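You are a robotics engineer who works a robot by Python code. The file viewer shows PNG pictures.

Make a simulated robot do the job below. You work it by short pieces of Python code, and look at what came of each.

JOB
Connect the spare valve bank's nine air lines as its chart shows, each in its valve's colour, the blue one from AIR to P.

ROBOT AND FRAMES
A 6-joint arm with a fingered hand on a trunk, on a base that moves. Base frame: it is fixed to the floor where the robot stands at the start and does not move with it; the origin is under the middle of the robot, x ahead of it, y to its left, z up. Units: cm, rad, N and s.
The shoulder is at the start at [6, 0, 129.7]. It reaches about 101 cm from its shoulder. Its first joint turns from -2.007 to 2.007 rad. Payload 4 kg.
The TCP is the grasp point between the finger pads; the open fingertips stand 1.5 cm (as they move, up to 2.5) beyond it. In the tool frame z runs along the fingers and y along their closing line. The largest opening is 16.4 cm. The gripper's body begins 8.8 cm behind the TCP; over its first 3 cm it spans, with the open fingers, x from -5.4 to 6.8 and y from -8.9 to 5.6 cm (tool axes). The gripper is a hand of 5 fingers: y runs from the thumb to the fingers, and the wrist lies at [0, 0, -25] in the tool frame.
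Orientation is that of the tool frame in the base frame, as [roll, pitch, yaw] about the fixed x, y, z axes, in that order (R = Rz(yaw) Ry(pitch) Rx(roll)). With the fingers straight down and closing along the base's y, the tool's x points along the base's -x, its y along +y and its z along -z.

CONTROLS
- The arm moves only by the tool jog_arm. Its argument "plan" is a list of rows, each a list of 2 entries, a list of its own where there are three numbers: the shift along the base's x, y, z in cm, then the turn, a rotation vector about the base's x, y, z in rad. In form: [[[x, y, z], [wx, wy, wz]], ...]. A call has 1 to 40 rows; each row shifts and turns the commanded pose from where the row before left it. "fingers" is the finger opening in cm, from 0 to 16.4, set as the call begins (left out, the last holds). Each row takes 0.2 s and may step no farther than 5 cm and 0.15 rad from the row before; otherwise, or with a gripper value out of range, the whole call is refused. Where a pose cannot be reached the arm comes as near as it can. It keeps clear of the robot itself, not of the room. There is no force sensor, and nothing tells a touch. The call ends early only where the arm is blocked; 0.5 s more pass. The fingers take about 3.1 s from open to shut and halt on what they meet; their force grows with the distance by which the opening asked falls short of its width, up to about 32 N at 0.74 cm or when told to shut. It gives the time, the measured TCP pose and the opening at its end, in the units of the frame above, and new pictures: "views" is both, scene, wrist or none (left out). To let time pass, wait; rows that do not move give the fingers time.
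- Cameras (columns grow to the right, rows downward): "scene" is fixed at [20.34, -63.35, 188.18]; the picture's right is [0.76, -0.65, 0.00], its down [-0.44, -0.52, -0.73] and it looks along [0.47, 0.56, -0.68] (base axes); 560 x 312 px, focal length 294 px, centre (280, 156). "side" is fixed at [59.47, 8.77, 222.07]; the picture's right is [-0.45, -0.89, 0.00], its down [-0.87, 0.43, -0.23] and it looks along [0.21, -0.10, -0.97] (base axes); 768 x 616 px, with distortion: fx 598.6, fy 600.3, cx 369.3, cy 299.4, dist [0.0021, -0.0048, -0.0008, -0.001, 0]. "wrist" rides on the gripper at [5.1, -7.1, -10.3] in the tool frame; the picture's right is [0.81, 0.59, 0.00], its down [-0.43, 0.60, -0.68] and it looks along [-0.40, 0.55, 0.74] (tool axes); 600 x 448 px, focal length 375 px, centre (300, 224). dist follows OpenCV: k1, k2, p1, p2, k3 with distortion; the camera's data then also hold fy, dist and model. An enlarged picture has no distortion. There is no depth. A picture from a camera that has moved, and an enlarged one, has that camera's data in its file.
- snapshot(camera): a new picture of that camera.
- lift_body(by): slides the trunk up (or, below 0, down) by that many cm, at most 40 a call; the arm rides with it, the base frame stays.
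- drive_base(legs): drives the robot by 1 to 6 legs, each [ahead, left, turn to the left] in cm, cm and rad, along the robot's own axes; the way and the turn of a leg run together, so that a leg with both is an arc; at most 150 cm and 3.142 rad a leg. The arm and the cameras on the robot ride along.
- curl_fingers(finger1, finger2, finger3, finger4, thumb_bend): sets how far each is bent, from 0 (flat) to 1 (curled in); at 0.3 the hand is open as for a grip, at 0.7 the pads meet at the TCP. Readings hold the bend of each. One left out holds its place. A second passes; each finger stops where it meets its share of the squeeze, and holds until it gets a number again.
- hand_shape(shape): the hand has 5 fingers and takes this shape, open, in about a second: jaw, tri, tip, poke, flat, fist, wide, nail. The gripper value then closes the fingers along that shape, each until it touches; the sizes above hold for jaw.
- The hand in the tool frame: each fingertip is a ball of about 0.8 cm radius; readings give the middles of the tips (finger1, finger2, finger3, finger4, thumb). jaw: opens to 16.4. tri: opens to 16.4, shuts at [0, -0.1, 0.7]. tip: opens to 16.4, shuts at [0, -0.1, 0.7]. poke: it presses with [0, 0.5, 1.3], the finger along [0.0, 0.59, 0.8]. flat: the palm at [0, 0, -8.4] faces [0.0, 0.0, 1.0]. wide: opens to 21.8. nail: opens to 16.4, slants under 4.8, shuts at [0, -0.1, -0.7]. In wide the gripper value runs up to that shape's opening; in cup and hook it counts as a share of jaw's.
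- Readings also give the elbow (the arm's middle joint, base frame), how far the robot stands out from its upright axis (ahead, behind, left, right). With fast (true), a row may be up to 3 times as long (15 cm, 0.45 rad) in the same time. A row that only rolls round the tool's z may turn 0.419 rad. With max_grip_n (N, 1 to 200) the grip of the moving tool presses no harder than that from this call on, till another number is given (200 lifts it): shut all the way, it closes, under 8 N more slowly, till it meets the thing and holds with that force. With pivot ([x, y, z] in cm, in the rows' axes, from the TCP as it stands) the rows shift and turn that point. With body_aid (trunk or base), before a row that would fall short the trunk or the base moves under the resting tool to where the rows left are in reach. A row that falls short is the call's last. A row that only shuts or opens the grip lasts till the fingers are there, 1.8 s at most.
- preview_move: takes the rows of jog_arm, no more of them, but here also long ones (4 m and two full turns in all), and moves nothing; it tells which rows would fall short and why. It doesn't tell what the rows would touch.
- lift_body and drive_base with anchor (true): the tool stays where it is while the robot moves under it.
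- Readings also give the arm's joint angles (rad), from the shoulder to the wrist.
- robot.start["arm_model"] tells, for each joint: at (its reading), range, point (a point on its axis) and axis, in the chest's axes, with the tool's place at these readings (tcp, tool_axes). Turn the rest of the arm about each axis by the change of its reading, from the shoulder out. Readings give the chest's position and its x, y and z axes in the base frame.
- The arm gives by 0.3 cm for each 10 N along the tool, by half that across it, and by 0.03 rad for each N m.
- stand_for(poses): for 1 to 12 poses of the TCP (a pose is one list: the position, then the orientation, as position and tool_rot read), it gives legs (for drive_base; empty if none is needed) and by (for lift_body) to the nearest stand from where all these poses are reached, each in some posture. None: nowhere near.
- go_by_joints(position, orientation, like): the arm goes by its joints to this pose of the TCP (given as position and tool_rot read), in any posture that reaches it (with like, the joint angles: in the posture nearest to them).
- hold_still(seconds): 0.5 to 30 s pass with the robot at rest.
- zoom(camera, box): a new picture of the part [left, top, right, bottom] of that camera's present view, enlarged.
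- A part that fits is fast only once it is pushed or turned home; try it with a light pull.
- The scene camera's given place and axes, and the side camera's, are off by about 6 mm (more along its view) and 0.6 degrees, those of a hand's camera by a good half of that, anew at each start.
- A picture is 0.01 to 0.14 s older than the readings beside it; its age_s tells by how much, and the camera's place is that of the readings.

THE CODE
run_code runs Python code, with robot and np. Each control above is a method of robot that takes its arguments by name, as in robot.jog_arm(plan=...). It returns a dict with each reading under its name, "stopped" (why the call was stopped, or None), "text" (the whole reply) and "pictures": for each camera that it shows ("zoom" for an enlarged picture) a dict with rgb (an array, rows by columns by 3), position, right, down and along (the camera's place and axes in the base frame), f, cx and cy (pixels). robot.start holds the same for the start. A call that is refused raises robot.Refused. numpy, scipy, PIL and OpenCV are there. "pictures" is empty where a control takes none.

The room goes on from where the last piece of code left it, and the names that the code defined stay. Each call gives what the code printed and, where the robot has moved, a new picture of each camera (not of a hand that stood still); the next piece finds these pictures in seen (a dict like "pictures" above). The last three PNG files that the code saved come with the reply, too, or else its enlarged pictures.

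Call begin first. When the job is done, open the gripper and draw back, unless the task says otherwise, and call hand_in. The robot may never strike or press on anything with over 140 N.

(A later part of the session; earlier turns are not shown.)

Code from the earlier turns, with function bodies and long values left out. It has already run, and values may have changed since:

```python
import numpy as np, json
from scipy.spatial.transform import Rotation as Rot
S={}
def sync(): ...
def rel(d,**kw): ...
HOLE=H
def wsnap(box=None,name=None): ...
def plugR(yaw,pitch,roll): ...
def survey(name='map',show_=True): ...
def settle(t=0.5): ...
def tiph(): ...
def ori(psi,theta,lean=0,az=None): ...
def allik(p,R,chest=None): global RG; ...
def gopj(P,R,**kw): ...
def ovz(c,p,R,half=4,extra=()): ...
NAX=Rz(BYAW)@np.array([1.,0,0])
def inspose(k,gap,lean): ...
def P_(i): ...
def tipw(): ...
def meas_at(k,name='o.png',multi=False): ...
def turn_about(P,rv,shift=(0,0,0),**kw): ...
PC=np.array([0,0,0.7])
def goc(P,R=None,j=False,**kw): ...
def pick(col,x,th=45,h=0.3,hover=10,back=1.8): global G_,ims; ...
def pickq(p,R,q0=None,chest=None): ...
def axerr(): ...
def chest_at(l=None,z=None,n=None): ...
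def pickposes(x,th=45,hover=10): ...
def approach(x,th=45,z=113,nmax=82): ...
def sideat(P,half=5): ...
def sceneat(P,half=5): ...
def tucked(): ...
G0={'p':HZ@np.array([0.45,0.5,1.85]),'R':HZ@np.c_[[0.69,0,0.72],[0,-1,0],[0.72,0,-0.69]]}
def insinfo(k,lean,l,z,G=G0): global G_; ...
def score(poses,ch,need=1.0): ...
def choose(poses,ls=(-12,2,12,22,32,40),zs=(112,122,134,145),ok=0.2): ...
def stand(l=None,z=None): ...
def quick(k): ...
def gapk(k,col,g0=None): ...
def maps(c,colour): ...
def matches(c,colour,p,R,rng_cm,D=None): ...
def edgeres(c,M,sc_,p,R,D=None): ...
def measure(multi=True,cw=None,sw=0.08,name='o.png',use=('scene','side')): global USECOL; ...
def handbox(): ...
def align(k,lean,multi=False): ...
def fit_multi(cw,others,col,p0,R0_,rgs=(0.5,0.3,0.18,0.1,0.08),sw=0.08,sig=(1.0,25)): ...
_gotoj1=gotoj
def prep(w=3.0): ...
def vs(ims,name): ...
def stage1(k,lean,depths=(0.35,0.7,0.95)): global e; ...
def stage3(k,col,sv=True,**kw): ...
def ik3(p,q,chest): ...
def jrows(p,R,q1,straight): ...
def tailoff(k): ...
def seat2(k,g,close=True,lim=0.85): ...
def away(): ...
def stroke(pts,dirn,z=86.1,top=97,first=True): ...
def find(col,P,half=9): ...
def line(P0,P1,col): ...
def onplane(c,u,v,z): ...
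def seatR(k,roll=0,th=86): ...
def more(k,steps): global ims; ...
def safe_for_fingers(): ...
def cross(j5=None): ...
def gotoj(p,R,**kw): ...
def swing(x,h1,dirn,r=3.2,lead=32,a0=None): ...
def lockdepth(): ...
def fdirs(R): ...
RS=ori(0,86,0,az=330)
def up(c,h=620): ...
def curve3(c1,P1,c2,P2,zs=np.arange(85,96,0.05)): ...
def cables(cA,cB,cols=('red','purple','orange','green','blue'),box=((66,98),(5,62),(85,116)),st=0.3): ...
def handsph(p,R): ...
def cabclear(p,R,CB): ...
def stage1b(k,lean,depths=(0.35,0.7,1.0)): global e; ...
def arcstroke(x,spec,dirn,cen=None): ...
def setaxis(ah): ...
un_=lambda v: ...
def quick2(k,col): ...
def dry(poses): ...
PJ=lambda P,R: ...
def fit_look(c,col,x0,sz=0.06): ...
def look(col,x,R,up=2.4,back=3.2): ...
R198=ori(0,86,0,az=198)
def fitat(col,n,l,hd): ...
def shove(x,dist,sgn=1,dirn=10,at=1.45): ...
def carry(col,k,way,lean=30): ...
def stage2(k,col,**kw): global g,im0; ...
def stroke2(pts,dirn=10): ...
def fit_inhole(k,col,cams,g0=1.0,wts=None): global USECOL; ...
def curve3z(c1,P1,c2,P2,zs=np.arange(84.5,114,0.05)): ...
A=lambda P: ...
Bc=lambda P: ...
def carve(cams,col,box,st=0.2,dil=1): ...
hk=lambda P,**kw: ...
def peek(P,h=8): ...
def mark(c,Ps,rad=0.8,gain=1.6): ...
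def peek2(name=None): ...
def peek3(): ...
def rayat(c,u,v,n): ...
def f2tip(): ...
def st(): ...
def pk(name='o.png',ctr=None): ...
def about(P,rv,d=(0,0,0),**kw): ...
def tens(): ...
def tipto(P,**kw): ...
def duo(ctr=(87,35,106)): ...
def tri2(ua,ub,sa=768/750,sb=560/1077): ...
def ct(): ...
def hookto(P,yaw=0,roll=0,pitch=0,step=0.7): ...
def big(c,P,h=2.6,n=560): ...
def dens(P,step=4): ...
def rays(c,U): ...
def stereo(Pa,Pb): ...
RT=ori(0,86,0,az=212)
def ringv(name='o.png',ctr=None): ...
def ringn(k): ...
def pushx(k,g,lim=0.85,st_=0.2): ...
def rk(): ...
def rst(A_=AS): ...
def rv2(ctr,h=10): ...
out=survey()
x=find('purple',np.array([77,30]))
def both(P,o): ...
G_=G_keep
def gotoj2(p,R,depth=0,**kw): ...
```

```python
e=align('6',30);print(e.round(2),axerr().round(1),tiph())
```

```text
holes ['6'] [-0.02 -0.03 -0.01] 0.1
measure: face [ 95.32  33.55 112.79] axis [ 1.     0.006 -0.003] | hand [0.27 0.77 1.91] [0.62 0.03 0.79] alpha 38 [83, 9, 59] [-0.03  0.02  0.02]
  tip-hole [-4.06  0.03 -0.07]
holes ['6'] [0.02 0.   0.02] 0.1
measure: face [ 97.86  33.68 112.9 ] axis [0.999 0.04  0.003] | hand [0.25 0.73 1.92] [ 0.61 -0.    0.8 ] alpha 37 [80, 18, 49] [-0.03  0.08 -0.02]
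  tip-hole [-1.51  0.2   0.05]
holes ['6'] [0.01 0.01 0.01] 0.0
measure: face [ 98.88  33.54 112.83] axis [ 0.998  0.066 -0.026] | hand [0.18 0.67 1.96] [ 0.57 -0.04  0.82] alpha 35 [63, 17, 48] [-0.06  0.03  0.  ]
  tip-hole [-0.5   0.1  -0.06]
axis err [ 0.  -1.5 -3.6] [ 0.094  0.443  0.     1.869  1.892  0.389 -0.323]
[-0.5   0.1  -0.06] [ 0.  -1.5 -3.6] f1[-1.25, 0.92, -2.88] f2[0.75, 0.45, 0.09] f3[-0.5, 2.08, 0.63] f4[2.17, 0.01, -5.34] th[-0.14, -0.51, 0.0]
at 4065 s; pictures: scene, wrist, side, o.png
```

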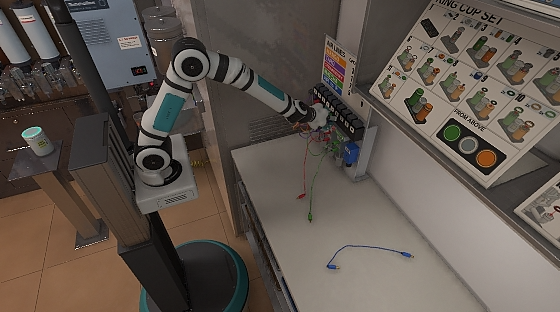

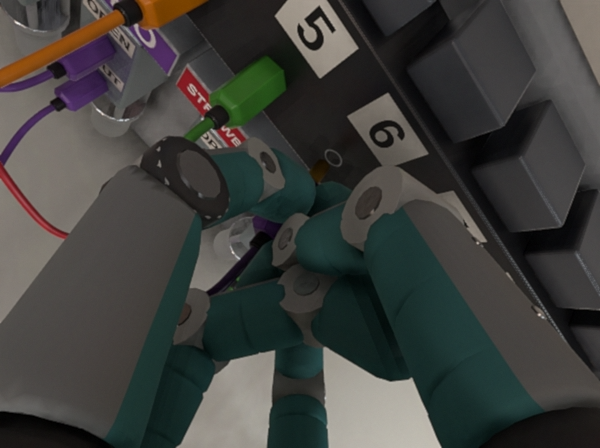

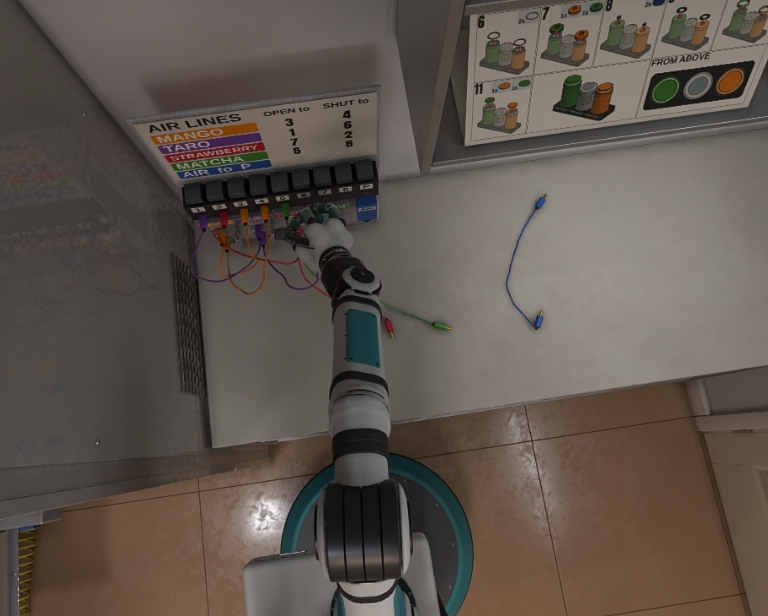

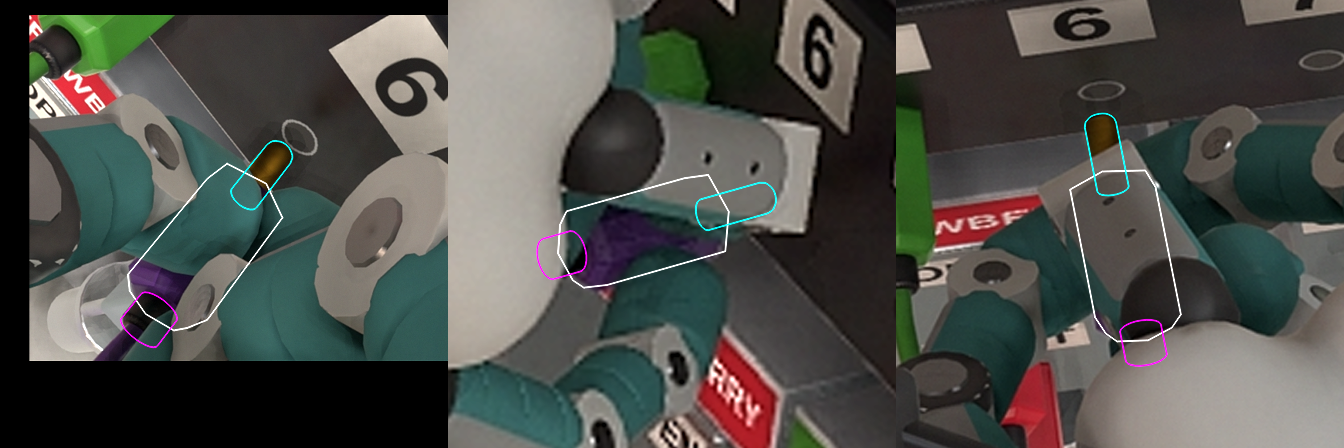

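```python
print(S['r']['bend'])
turn_about(tipw(),np.radians(axerr())*0.8,shift=[-0.3-e[0],-e[1],-e[2]],step=0.5,astep=0.04);settle()
e=meas_at('6');print(axerr().round(1),tiph(),S['r']['bend'],(S['p']-S['cp']).round(2))
a=np.hstack(G_['ims']);cB=sceneat(np.array([90,36,107.]),9);cA=sideat(np.array([90,36,107.]),9)
vs([a[40:400],np.hstack([up(cB,400),up(cA,400)])],'o.png')
```

```text
[0.9, 0.72, 0.64, 1.0, 0.7]
no holes
measure: face [ 98.96  33.46 112.85] axis [ 1.     0.018 -0.02 ] | hand [0.17 0.66 1.98] [ 0.56 -0.03  0.83] alpha 34 [45, 27, 34] [-0.07 -0.03 -0.03]
  tip-hole [-0.41 -0.05 -0.04]
[ 0.  -1.2 -0.8] f1[-1.25, 0.92, -2.88] f2[0.63, 0.5, 0.15] f3[-0.5, 2.08, 0.63] f4[2.17, 0.01, -5.34] th[-0.19, -0.38, -0.03] [0.9, 0.72, 0.64, 1.0, 0.7] [0.04 0.06 0.  ]
at 4066 s; pictures: scene, wrist, side, o.png
```

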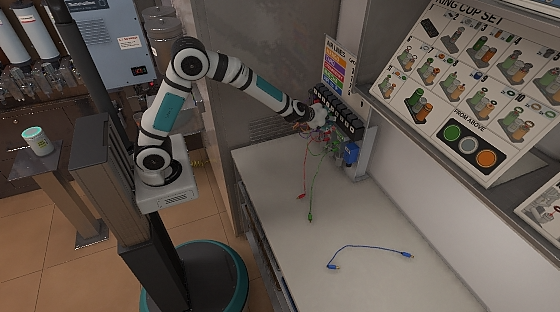

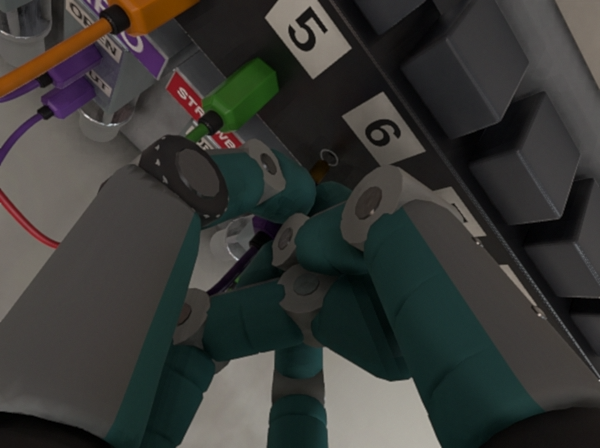

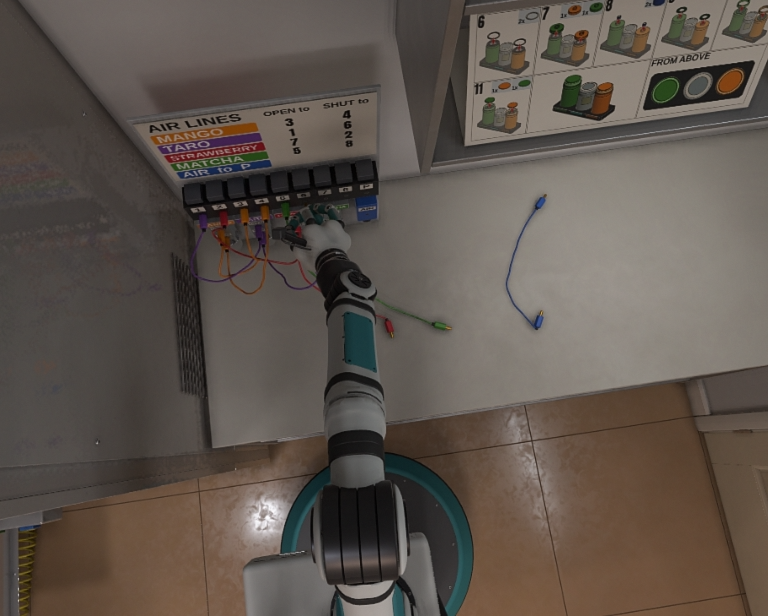

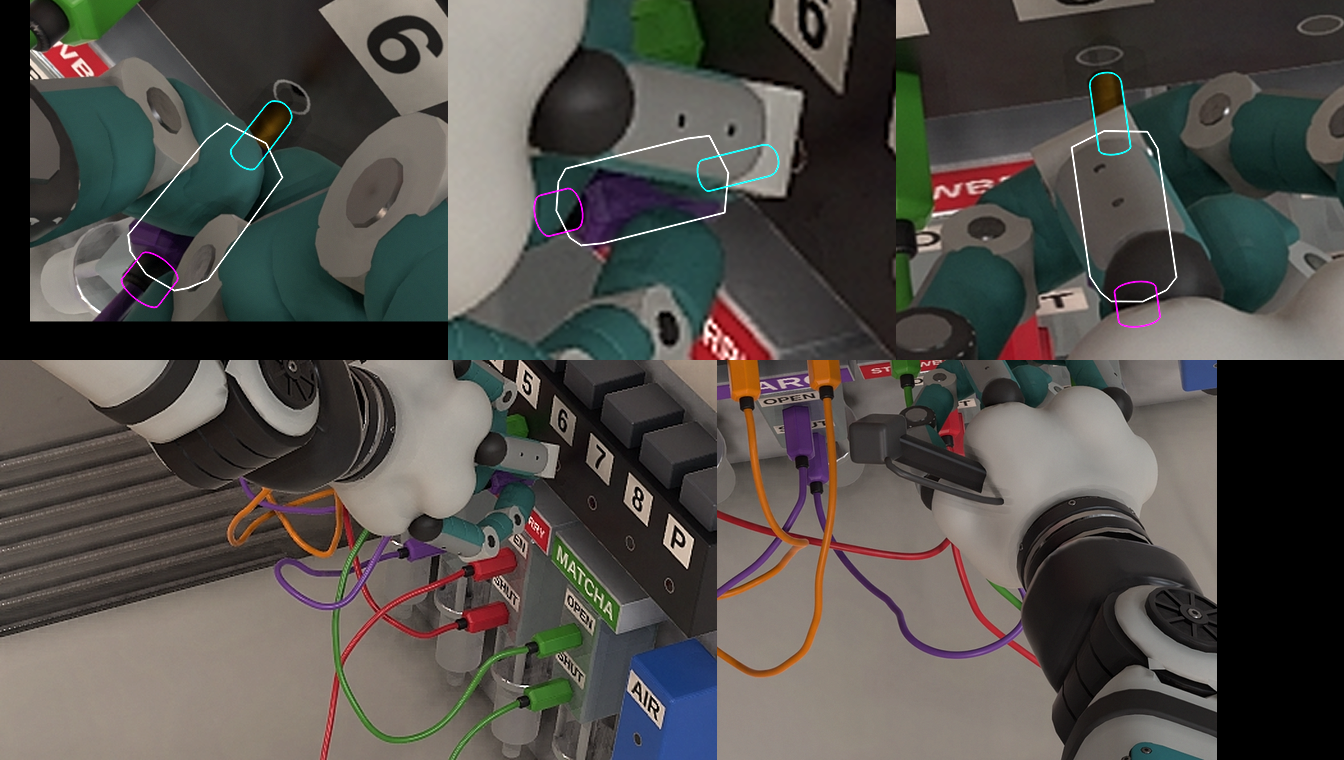

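```python
rel([0.15,-e[1],-e[2]+0.02]);rel(NAX*0.75,step=0.25)
def q3(k,col,g=0.55):
    P=HOLE[k]-g*NAX;cw=wsnap([205,110,425,274]);R=plugR(0,0,30)
    print('dev',(cw['tp']-S['cp']).round(2),tiph()[22:68],tiph()[-24:],'hand depth',(cw['tp']+cw['tR']@(G_['p']+1.4*G_['R'][:,0])-HOLE[k]).round(2))
    return np.hstack([np.clip(ovz(c,P,R)*2.0,0,255).astype('u1') for c in [cw,sceneat(P,3),sideat(P,3)]])[50:400]
vs([q3('6','purple',0.9)],'o.png')
```

```text
dev [-0.02  0.03  0.16]  f2[0.63, 0.5, 0.15] f3[-0.67, 2.02, 0.6] f4[2  th[-0.13, -0.41, -0.03] hand depth [0.53 0.04 0.17]
at 4068 s; pictures: scene, wrist, side, o.png
```

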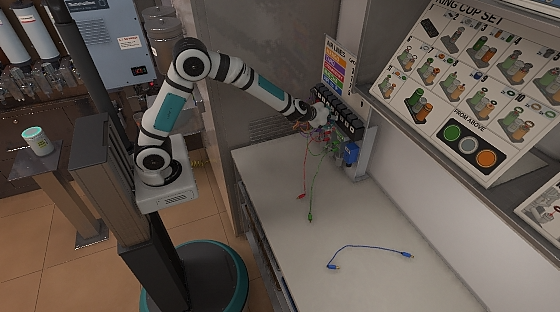

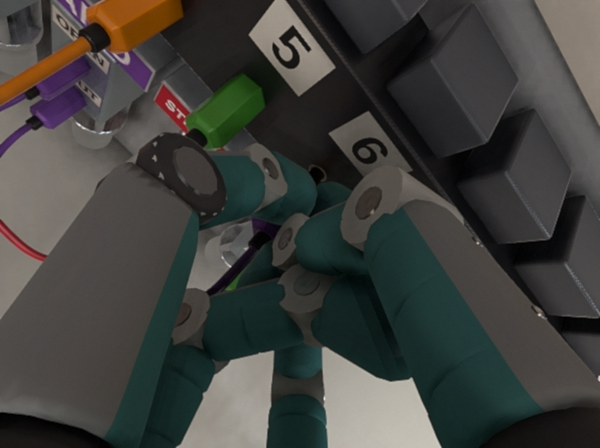

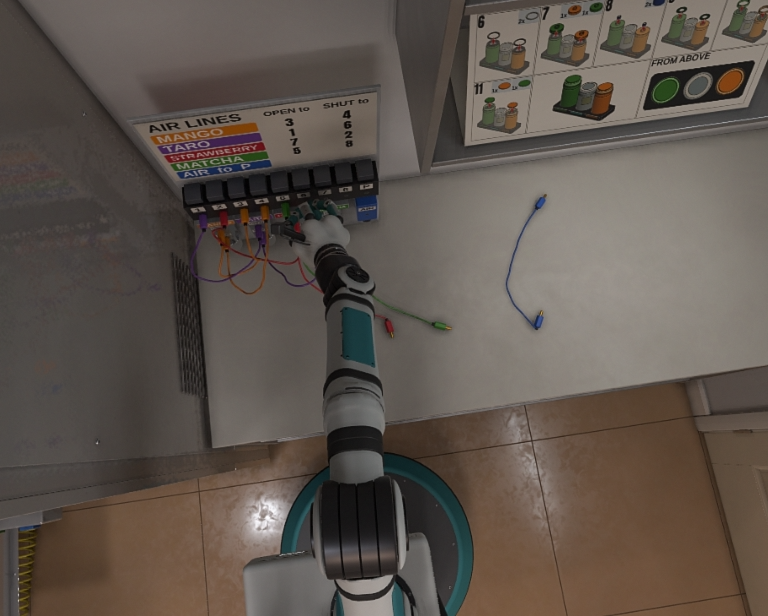

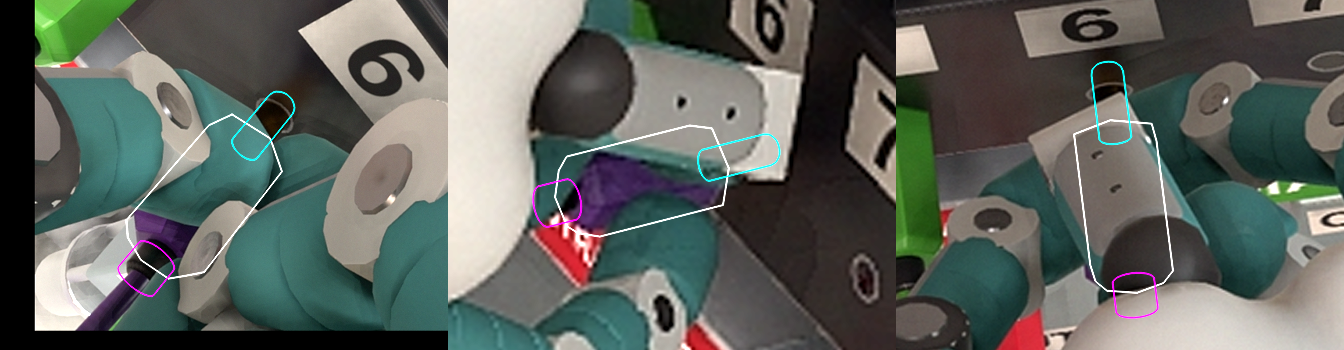

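```python
rel(NAX*0.3+[0,0,-0.05],step=0.3)
vs([q3('6','purple',0.6)],'o.png')
```

```text
dev [-0.03  0.03  0.  ]  f2[0.63, 0.5, 0.15] f3[-0.67, 2.02, 0.6] f4[2  th[-0.16, -0.49, -0.04] hand depth [ 0.81  0.04 -0.04]
at 4069 s; pictures: scene, wrist, side, o.png
```

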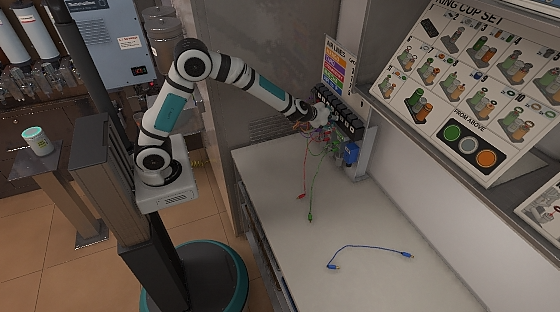

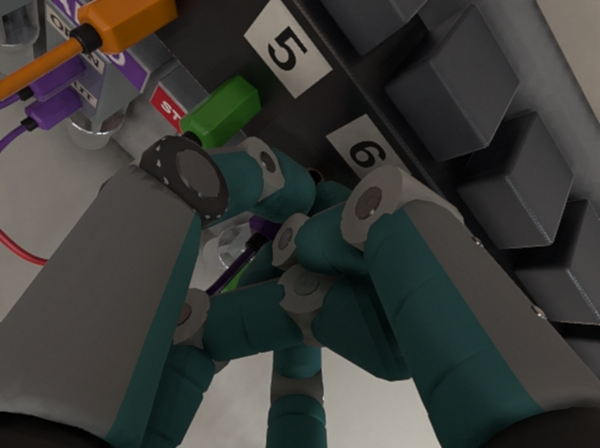

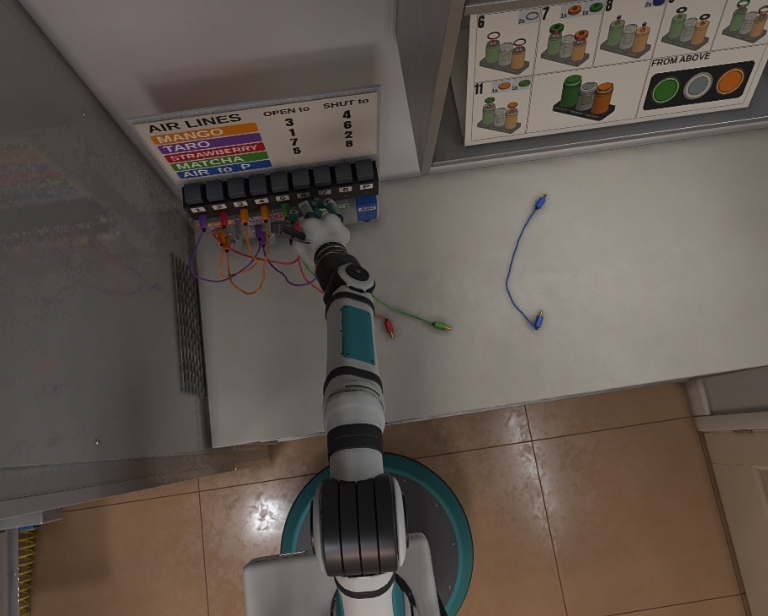

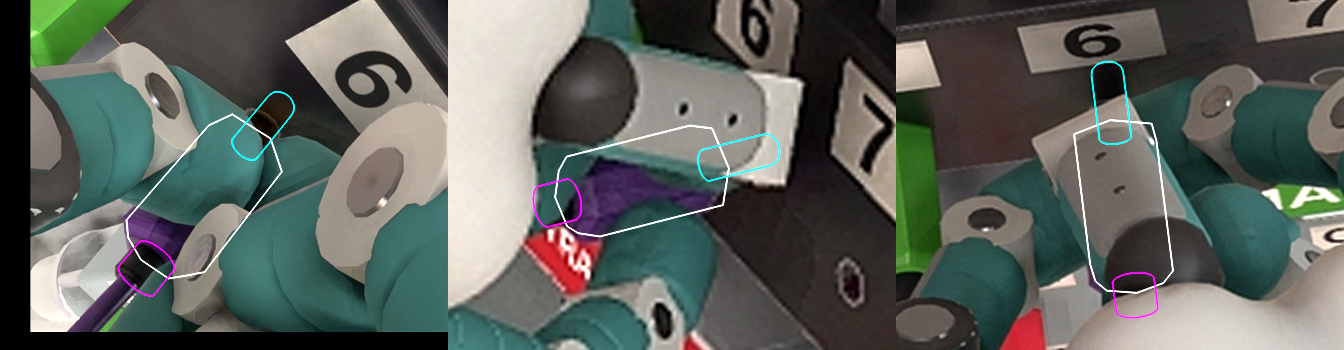

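```python
rel(NAX*0.1+[0,0,0.04],step=0.3);print(tiph())
stage2('6','purple',R=RS)
```

```text
f1[-1.25, 0.92, -2.88] f2[0.63, 0.5, 0.15] f3[-0.67, 2.02, 0.6] f4[2.17, 0.01, -5.34] th[-0.08, -0.38, 0.06]
f1[-1.21, 0.88, -2.86] f2[1.77, 1.32, 0.47] f3[-0.93, 2.75, 0.59] f4[2.17, 0.01, -5.34] th[-0.68, -2.3, 0.36] [ 0.02  0.13 -0.02]
gap 6 (np.float64(0.64), 102, array([ -1.6,  -0.2, -16.4]))
crossed [ 1.862 -0.136 -0.278]
holes ['AIR'] [-0.   -0.05  0.04] 0.1
ring [-5.25 -0.18 -0.36] [-0.056  0.579  0.     2.119  0.075 -1.061  2.061]
holes ['AIR'] [ 0.01 -0.01  0.01] 0.0
ring [-2.58  0.08  0.19] [ 0.17 -0.08 -0.3 ] f1[2.66, -0.88, 0.65] f2[1.65, 2.2, 0.61] f3[-1.59, 2.26, 0.66] f4[-2.69, -0.92, 0.73] th[-0.08, -2.84, 0.72]
at 4100 s; pictures: scene, wrist, side, o.png
```

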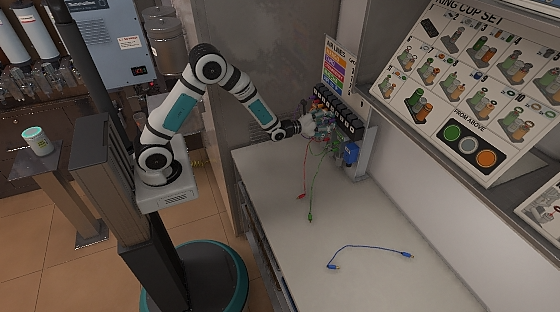

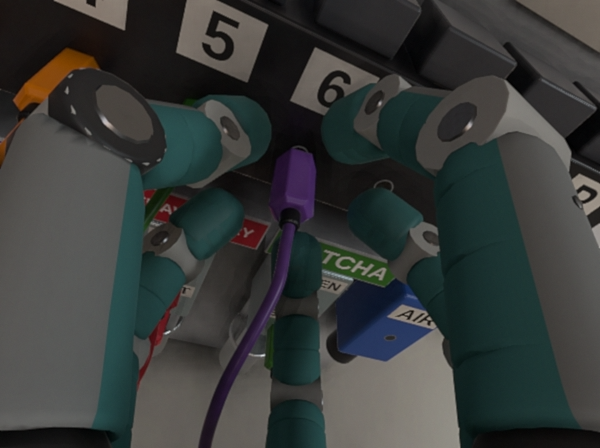

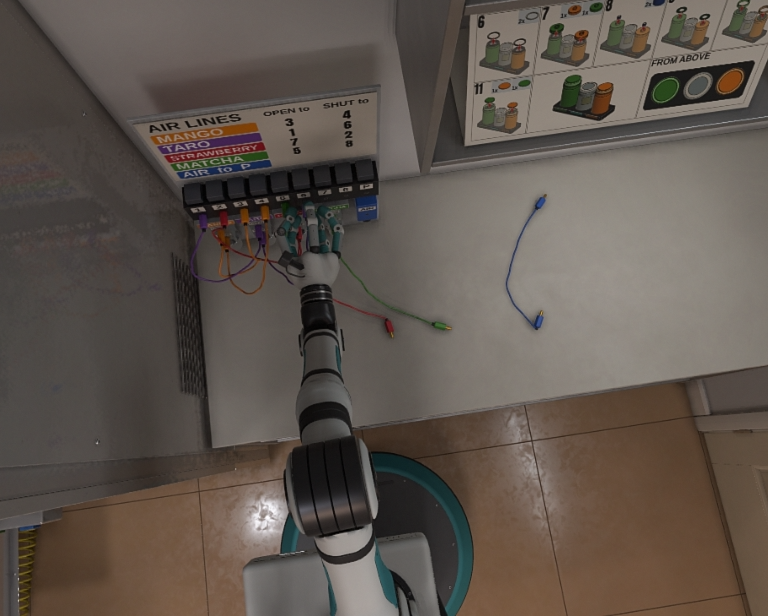

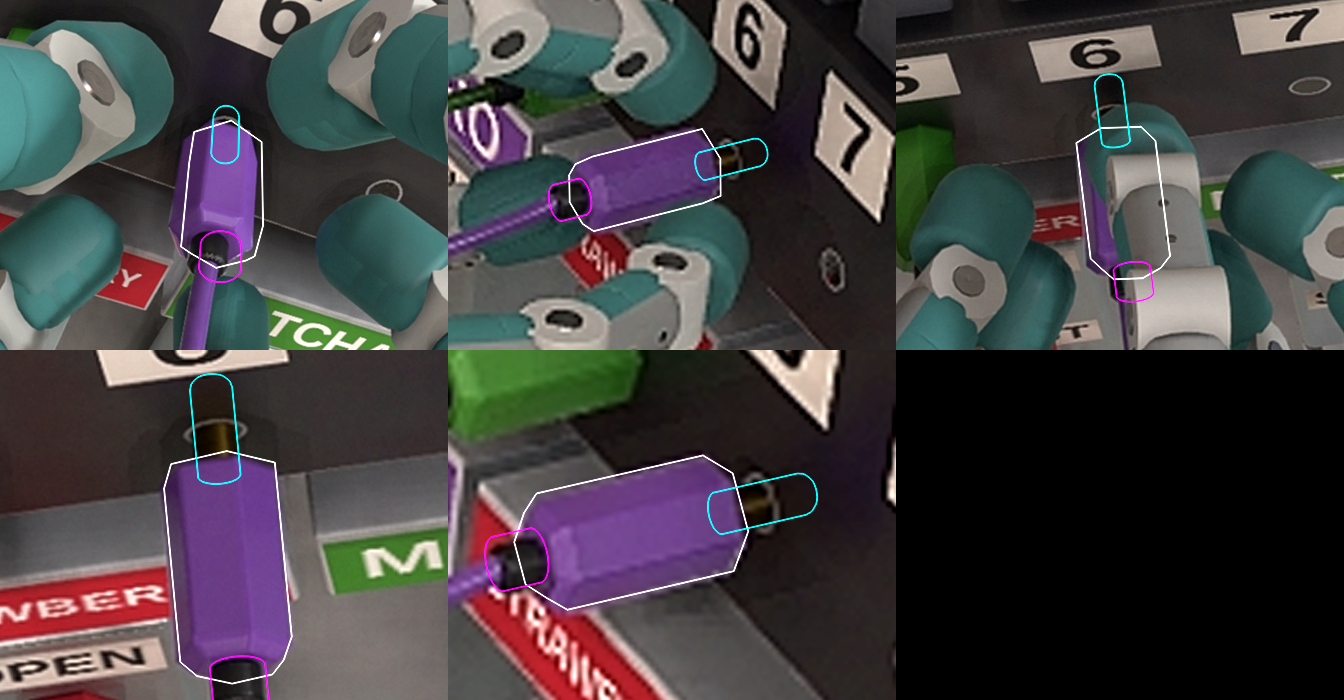

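```python
rel([0,0,-0.15]);settle();stage3('6','purple',sv=False)
```

```text
closed [1.22 1.31 1.26 1.18 1.07] tail off [-0.06 -0.07]
  now [0.01 0.09]
push (moved, give) [(0.05, -0.15), (0.01, -0.39), (0.21, -0.39), (0.21, -0.59), ('w90', 0.29, -0.51), ('w180', 0.29, -0.51), ('w270', 0.31, -0.49), ('w0', 0.31, -0.49), ('w90', 0.37, -0.43), (0.37, -0.43), (0.41, -0.59), ('w90', 0.37, -0.63), ('w180', 0.51, -0.49), ('w270', 0.51, -0.49), ('w0', 0.53, -0.47), ('w90', 0.53, -0.47), ('w180', 0.71, -0.29), (0.71, -0.29), (0.74, -0.46), (0.76, -0.64), (0.76, -0.84), (0.78, -1.02)]
rest 0.72 pulled 0.70 back 0.71
gap 6 (np.float64(-0.0), 100, array([ 1.9, -2.5, 46.3]))
dict_keys(['GS', 'GO', 'MS', 'MO', 'TO', '1', 'SS', '2', '3', '4', 'SO', '5', 'TS', '6'])
at 4134 s; pictures: scene, wrist, side, o.png
```

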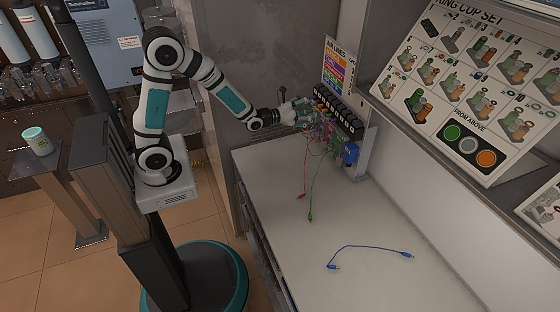

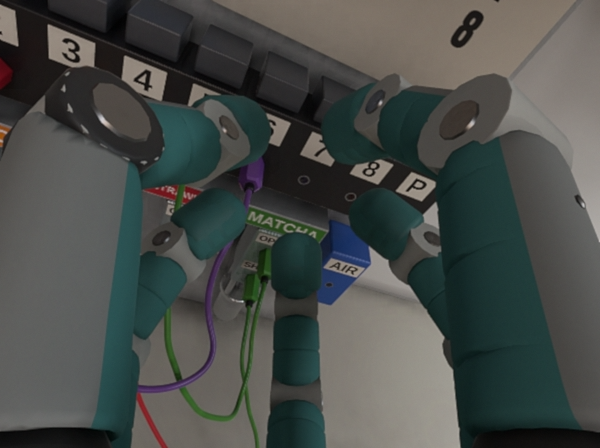

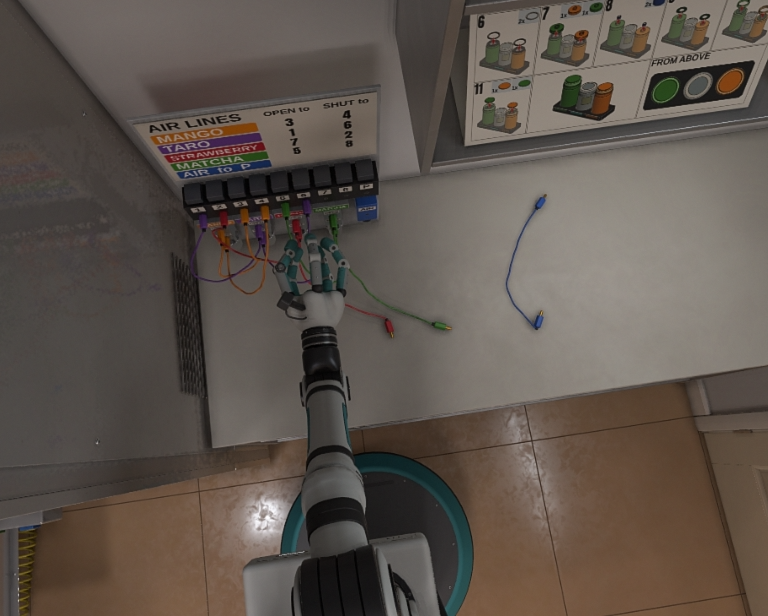

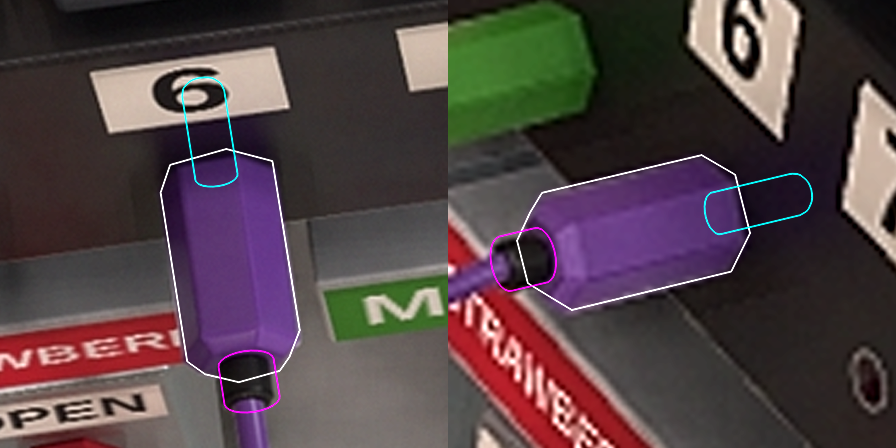

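```python
goc([80,28,118],step=2.0)
out=survey()
for i,(col,xx,qq) in enumerate(out):
    if col=='blue':
        print(xx[[0,1,3]].round(1))
        for z in (112,122,134): print('  ',z,[(l,round(float(score(pickposes(xx,hover=8),chest_at(l,z))),2)) for l in (-20,-12,-5,2,12,22)])
for lean in (20,30):
  for z in (112,122,134): print(lean,z,[(l,(lambda r:r and tuple(float(v) if v is not None else None for v in r))(insinfo('AIR',lean,l,z))) for l in (-5,2,12,22)])
```

```text
Traceback (most recent call last):
  File "code362", line 1, in <module>
    goc([80,28,118],step=2.0)
    ~~~^^^^^^^^^^^^^^^^^^^^^^
  File "code68", line 5, in goc
    return (gotoj if j else goto)(np.array(P,float)-R@PC,R,**kw)
           ~~~~~~~~~~~~~~~~~~~~~~^^^^^^^^^^^^^^^^^^^^^^^^^^^^^^^
  File "code11", line 56, in goto
    return send(path(S['cp'],S['cR'],np.array(p,float),R,step,astep,rv),**kw)
  File "code111", line 6, in send
    raise RuntimeError('plan refused: '+str({k:s[k] for k in('q','err','jump','clear','j6')}))
RuntimeError: plan refused: {'q': array([ 0.11 ,  0.164,  0.   ,  2.566, -0.115, -1.13 ,  2.138]), 'err': np.float64(0.08257318194500718), 'jump': np.float64(0.04770385481777151), 'clear': (np.float64(19.330074739173263), 'palm', 'bank'), 'j6': np.float64(0.9709533707469062)}
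at 4134 s; pictures: none, as the robot has not moved
```

```python
gopj([83,24,120],ori(-10,60,0),spin=True);print(S['q'])
gopj([80,10,118],ori(-35,40,5),spin=True);print(S['q'])
out=survey()
for i,(col,xx,qq) in enumerate(out):
    if col=='blue':
        print(xx[[0,1,3]].round(1))
        for z in (112,122,134): print('  ',z,[(l,round(float(score(pickposes(xx,hover=8),chest_at(l,z))),2)) for l in (-20,-12,-5,2,12,22)])
for lean in (20,30):
  for z in (112,122,134): print(lean,z,[(l,(lambda r:r and tuple(float(v) if v is not None else None for v in r))(insinfo('AIR',lean,l,z))) for l in (-5,2,12,22)])
```

```text
[ 0.096 -0.005  0.     2.323  0.325 -0.239  0.981]
[ 0.33   0.08   0.     2.098 -0.433  0.288  1.951]
0 blue [ 76.5  -15.23] -28.8 (145, 0.01)
1 blue [104.81 -21.87] -42.7 (141, 0.008)
2 red [77.82 19.52] -170.7 (159, 0.011)
[ 76.5 -15.2 -28.8]
   112 [(-20, 0.11), (-12, 0.05), (-5, 0.04), (2, 0.08), (12, 0.21), (22, 0.4)]
   122 [(-20, 0.16), (-12, 0.1), (-5, 0.09), (2, 0.13), (12, 0.26), (22, 0.45)]
   134 [(-20, 0.32), (-12, 0.27), (-5, 0.26), (2, 0.3), (12, 0.41), (22, 0.59)]
[104.8 -21.9 -42.7]
   112 [(-20, 0.67), (-12, 0.55), (-5, 0.45), (2, 0.36), (12, 0.27), (22, 0.33)]
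   122 [(-20, 0.64), (-12, 0.54), (-5, 0.44), (2, 0.35), (12, 0.22), (22, 0.18)]
   134 [(-20, 0.54), (-12, 0.54), (-5, 0.45), (2, 0.36), (12, 0.22), (22, -9.0)]
20 112 [(-5, (0.08, 0.03, 4.1, 0.39, 7.3)), (2, (0.06, 0.17, 4.1, 0.39, 7.3)), (12, (0.19, 0.51, 4.1, 0.32, 7.3)), (22, (0.34, 0.52, 4.1, 0.28, 7.3))]
20 122 [(-5, (0.09, 0.65, 4.1, 0.25, 7.3)), (2, (0.13, 0.18, 4.1, 0.22, 7.3)), (12, (0.23, 0.32, 4.1, 0.18, 7.3)), (22, (0.34, 0.51, 4.1, 0.17, 7.3))]
20 134 [(-5, (0.25, 0.72, 4.1, 0.13, 7.3)), (2, (0.3, 0.64, 4.1, 0.07, 7.3)), (12, (0.37, 0.29, 4.1, 0.01, 7.3)), (22, (0.42, 0.41, 4.1, -0.01, 7.3))]
30 112 [(-5, (0.11, 0.2, 4.1, 0.39, 7.3)), (2, (0.21, 0.54, 4.1, 0.39, 7.3)), (12, (0.35, 0.5, 4.1, 0.32, 7.3)), (22, (0.49, 0.54, 4.1, 0.28, 7.3))]
30 122 [(-5, (0.21, -0.08, 4.1, 0.25, 7.3)), (2, (0.29, 0.2, 4.1, 0.22, 7.3)), (12, (0.39, 0.5, 4.1, 0.18, 7.3)), (22, (0.5, 0.53, 4.1, 0.17, 7.3))]
30 134 [(-5, (0.36, 0.04, 4.1, 0.13, 7.3)), (2, (0.42, 0.04, 4.1, 0.07, 7.3)), (12, (0.5, 0.32, 4.1, 0.01, 7.3)), (22, (0.56, 0.61, 4.1, -0.01, 7.3))]
at 4140 s; pictures: scene, wrist, side, map.png
```

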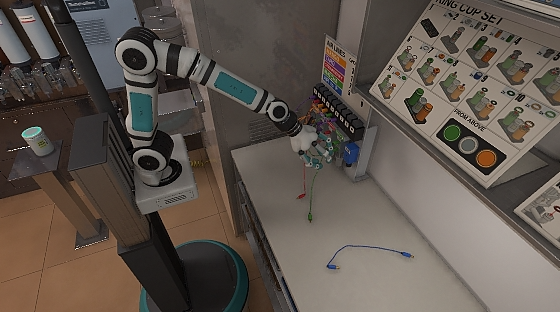

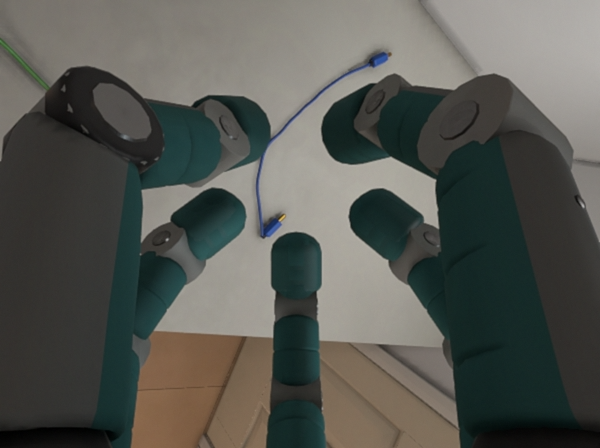

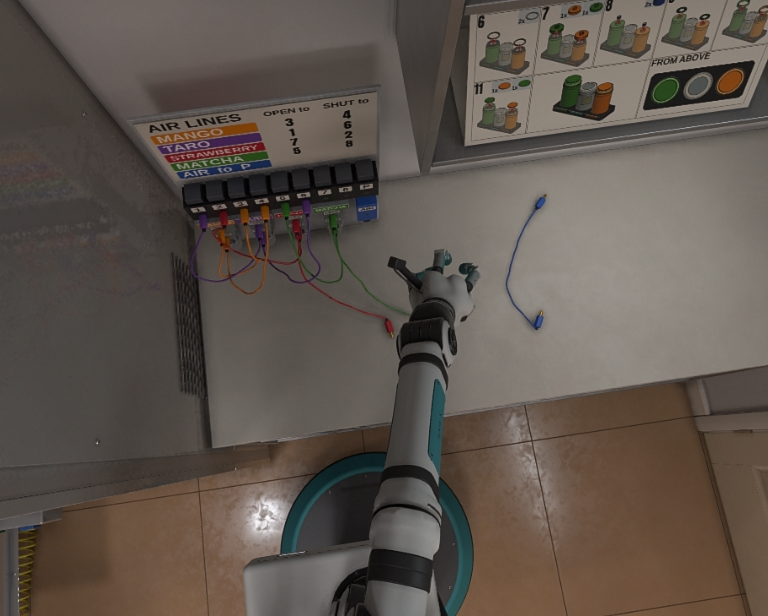

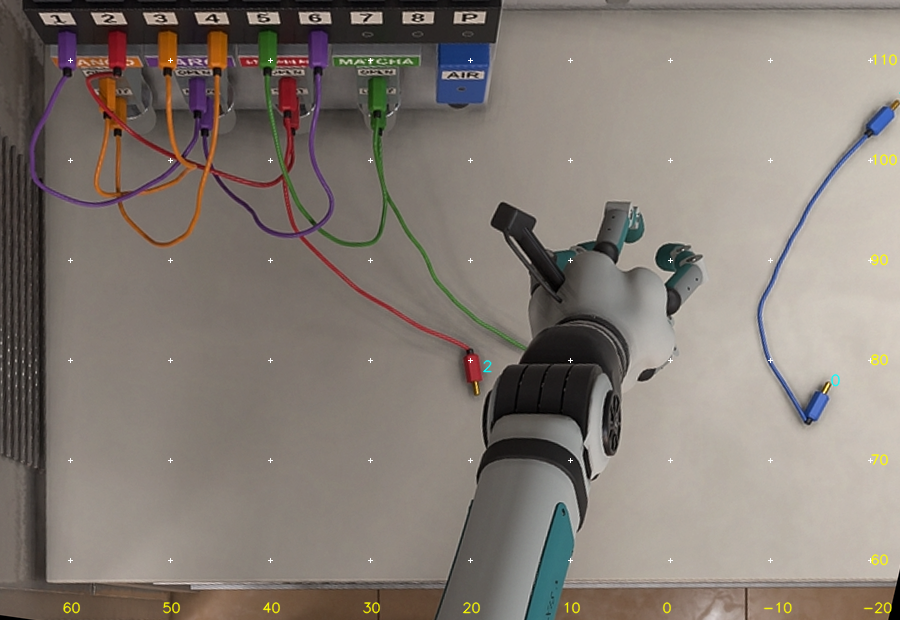

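```python
x=P_(1)
stand(22,112);settle();sync();print(S['chest'][0],S['p'],S['q'])
for P,o in [([90,-12,104],(-39,45,5)),([102,-19.4,94],(-39,45,5)),([103.5,-20.6,86],(-39,45,5)),([99,-12,96],(-33,45,5)),([94,2,100],(-20,45,5)),([90,17,103],(-10,45,10))]: both(P,o)
G_keep=G_;G_=G0
for g_ in (7,-1):
    p,R=inspose('AIR',g_,30);q1,q2,e=allik(p,R,S['chest']);print(q1.round(2),q2[4:].round(2),(p+R@[5.1,-7.1,-10.3]).round(1))
G_=G_keep
for R_ in (RS,R198,RT):
    p=HOLE['AIR']+[-2,0,0]-R_@PC;q1,q2,e=allik(p,R_,S['chest']);print(q1[4:].round(2),q2[4:].round(2))
print(HOLE['AIR'])
```

```text
chest [ 20.63  22.19 121.85] 0.3 None
chest [ 20.49  22.21 111.94] None
[ 20.493  22.211 111.94 ] [ 80.655   0.956 107.95 ] [ 0.33   0.08   0.     2.098 -0.436  0.286  1.953]
[90, -12, 104] (-39, 45, 5) [-0.47  0.2   1.93] [ 2.67 -0.2  -1.21] True True
[102, -19.4, 94] (-39, 45, 5) [-0.27  0.3   1.72] [ 2.87 -0.3  -1.42] True False
[103.5, -20.6, 86] (-39, 45, 5) [-0.29  0.26  1.74] [ 2.85 -0.26 -1.4 ] True False
[99, -12, 96] (-33, 45, 5) [-0.25  0.17  1.67] [ 2.89 -0.17 -1.47] True False
[94, 2, 100] (-20, 45, 5) [0.39 0.08 0.97] [-2.75 -0.08 -2.18] True True
[90, 17, 103] (-10, 45, 10) [1.11 0.09 0.32] [-2.04 -0.09 -2.82] True True
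[ 0.21  0.36  0.    2.    1.62  0.51 -0.13] [-1.52 -0.51  3.01] [ 85.2  24.1 114.7]
[0.18 0.54 0.   1.72 1.45 0.49 0.08] [-1.69 -0.49 -3.06] [ 93.2  24.1 114.7]
[ 3.12  1.02 -1.04] [-0.02 -1.02  2.1 ]
[3.12 1.02 1.27] [-0.02 -1.02 -1.88]
[3.12 1.02 1.02] [-0.02 -1.02 -2.12]
[100.822  21.53  101.558]
at 4145 s; pictures: scene, wrist, side
```

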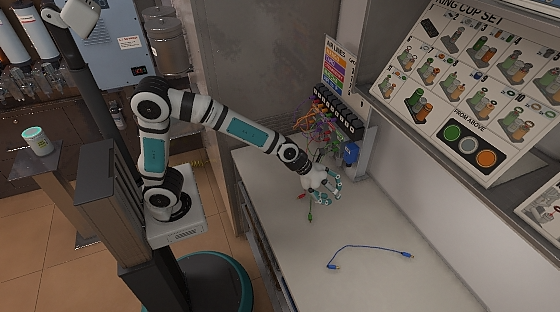

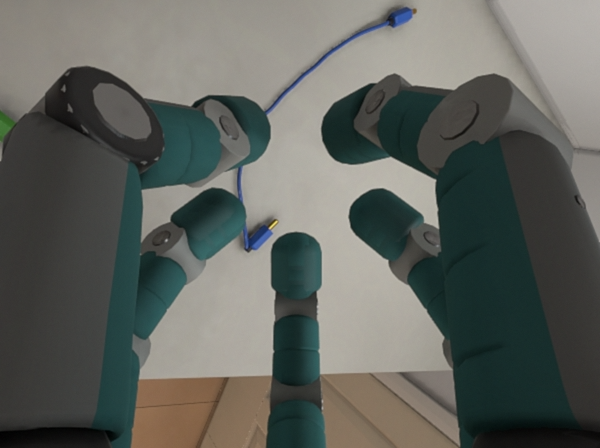

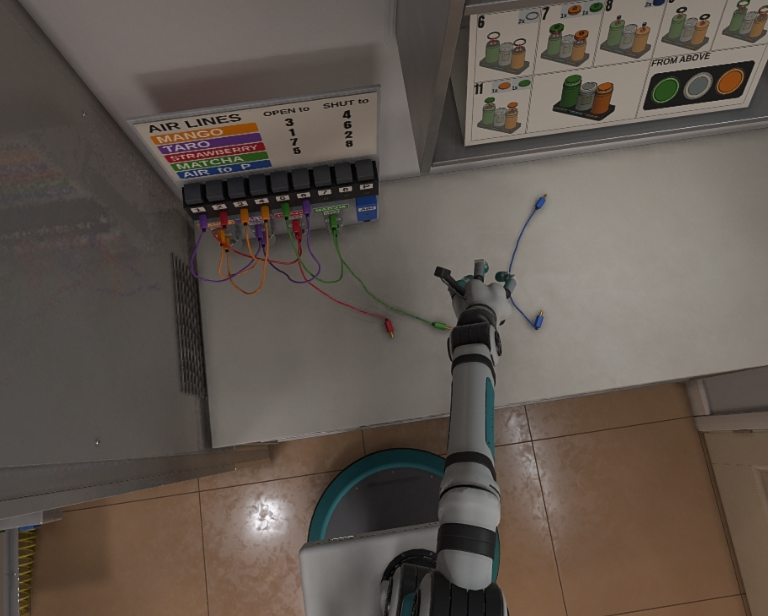

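```python
prep(3.0);settle();sync()
for P,o in [([99,-12,96],(-30,38,10)),([94,2,100],(-20,38,20)),([90,14,103],(-8,42,28))]: both(P,o)
approach(x,z=104,nmax=92);print(S['q'])
pick('blue',x,h=0.37,side=0,hover=8,back=1.75)
```

```text
f1[-1.25, 0.93, -2.56] f2[1.8, 1.37, -0.76] f3[-0.69, 2.05, -0.72] f4[2.14, 0.04, -4.99] th[-0.7, -2.17, -0.73] [0.89, 0.69, 0.69, 1.0, 0.57]
[99, -12, 96] (-30, 38, 10) [0.3  0.37 1.12] [-2.84 -0.37 -2.02] True True
[94, 2, 100] (-20, 38, 20) [0.95 0.38 0.52] [-2.19 -0.38 -2.62] True True
[90, 14, 103] (-8, 42, 28) [1.39 0.48 0.1 ] [-1.75 -0.48 -3.04] True False
[ 0.569  0.611  0.     1.482 -0.054  0.258  1.45 ]
look [104.8  -21.96  85.57 -42.67   1.1    1.01] (117, 0.003)
down [0.01 0.02 0.12] f1[-1.27, 0.9, -2.85] f2[1.8, 1.37, -0.76] f3[-0.61, 2.2, -0.79] f4[2.23, 0.01, -5.16] th[-0.7, -2.17, -0.73]
closed f1[-1.27, 0.9, -2.85] f2[1.03, 0.85, -0.28] f3[-0.52, 1.85, -0.06] f4[2.23, 0.01, -5.16] th[-0.17, -0.7, -0.13]
lifted f1[-1.27, 0.9, -2.85] f2[0.96, 0.57, -0.3] f3[-0.53, 1.81, -0.11] f4[2.23, 0.01, -5.16] th[-0.18, -0.69, 0.0]
measure: face [104.83 -22.61  89.78] axis [ 0.741 -0.664 -0.102] | hand [0.36 0.68 1.75] [0.63 0.07 0.77] alpha 40 [83, 48, 0] [0.03 0.02 0.03]
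at 4180 s; pictures: scene, wrist, side, look.png, o.png
```

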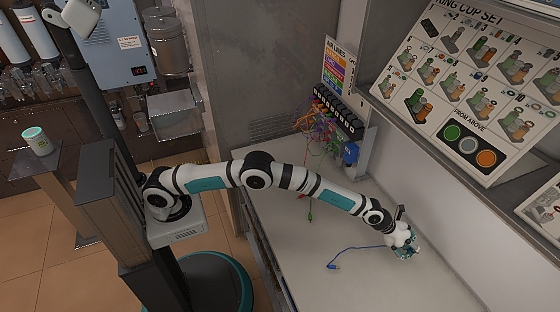

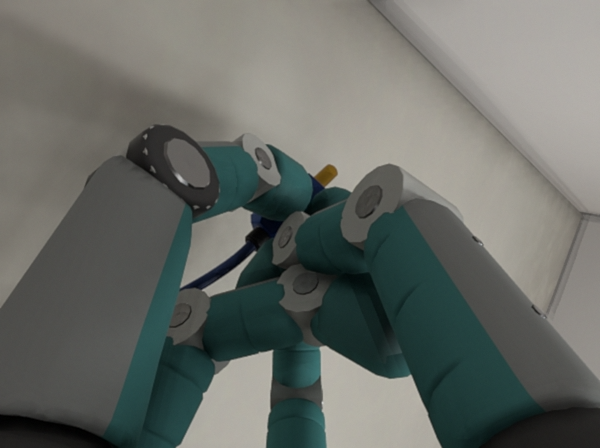

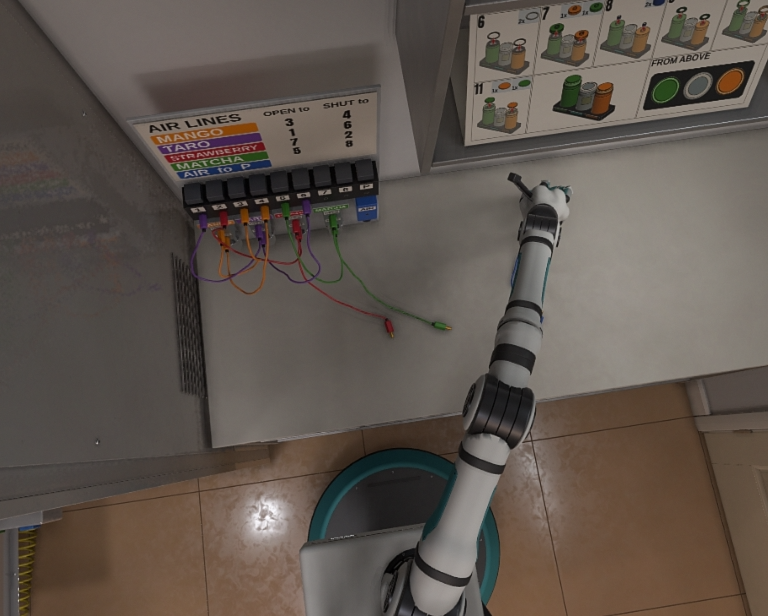

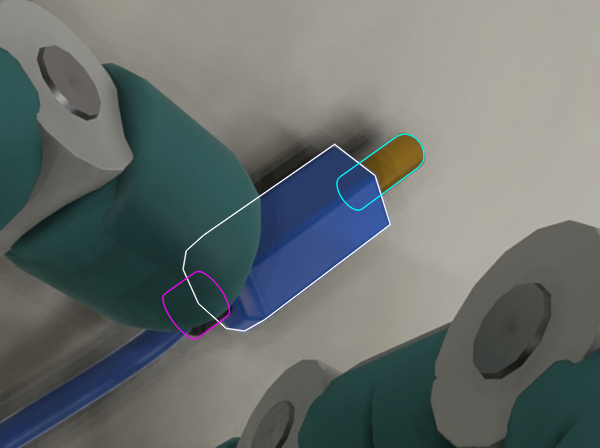

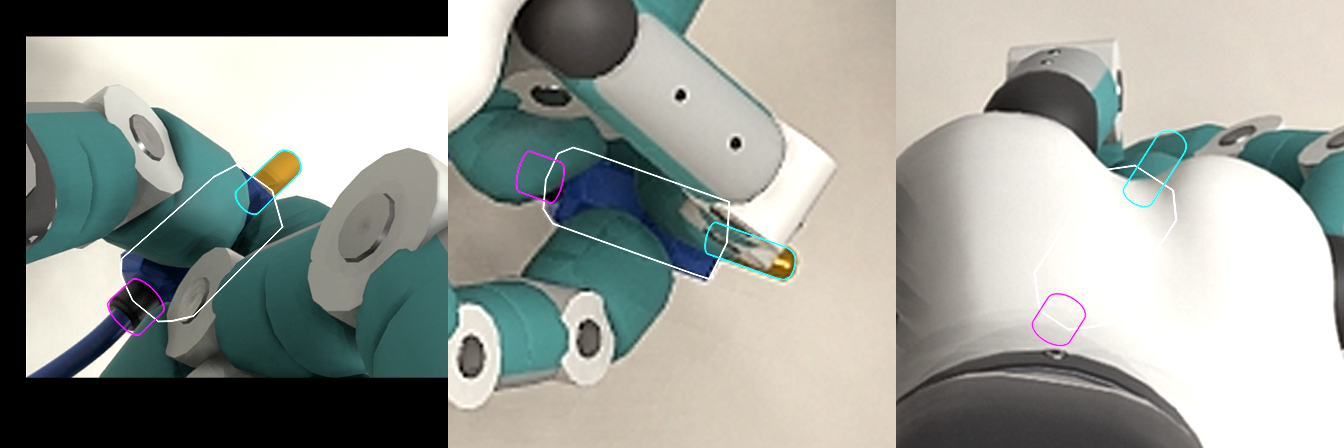

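```python
for P,o in [([100,-14,96],(-30,38,10)),([95,0,104],(-22,38,15)),([92,10,113.5],(-22,38,15)),([90,11,106],(-22,38,15))]: gopj(P,ori(*o));print(S['q'])
settle();G_['dep']=None;measure();lockdepth();im1=np.hstack(G_['ims']);print(tiph())
vs([im1[50:400],np.hstack([up(sceneat(np.array([86,5,93.]),16),400),up(sideat(np.array([86,5,90.]),16),400)])],'o.png')
```

```text
[0.499 0.88  0.    1.192 0.3   0.408 1.117]
[0.387 0.508 0.    1.616 0.56  0.394 0.897]
[0.229 0.255 0.    1.724 0.225 0.478 1.347]
[0.222 0.281 0.    1.892 0.377 0.284 1.187]
measure: face [ 91.77  10.06 104.82] axis [ 0.901 -0.372 -0.222] | hand [0.38 0.66 1.73] [0.64 0.07 0.77] alpha 40 [79, 39, 8] [0.02 0.04 0.03]
dep 13.547172426841843
f1[-1.27, 0.9, -2.85] f2[0.86, 0.63, -0.2] f3[-0.53, 1.81, -0.11] f4[2.23, 0.01, -5.16] th[-0.26, -0.58, -0.17]
at 4188 s; pictures: scene, wrist, side, o.png
```

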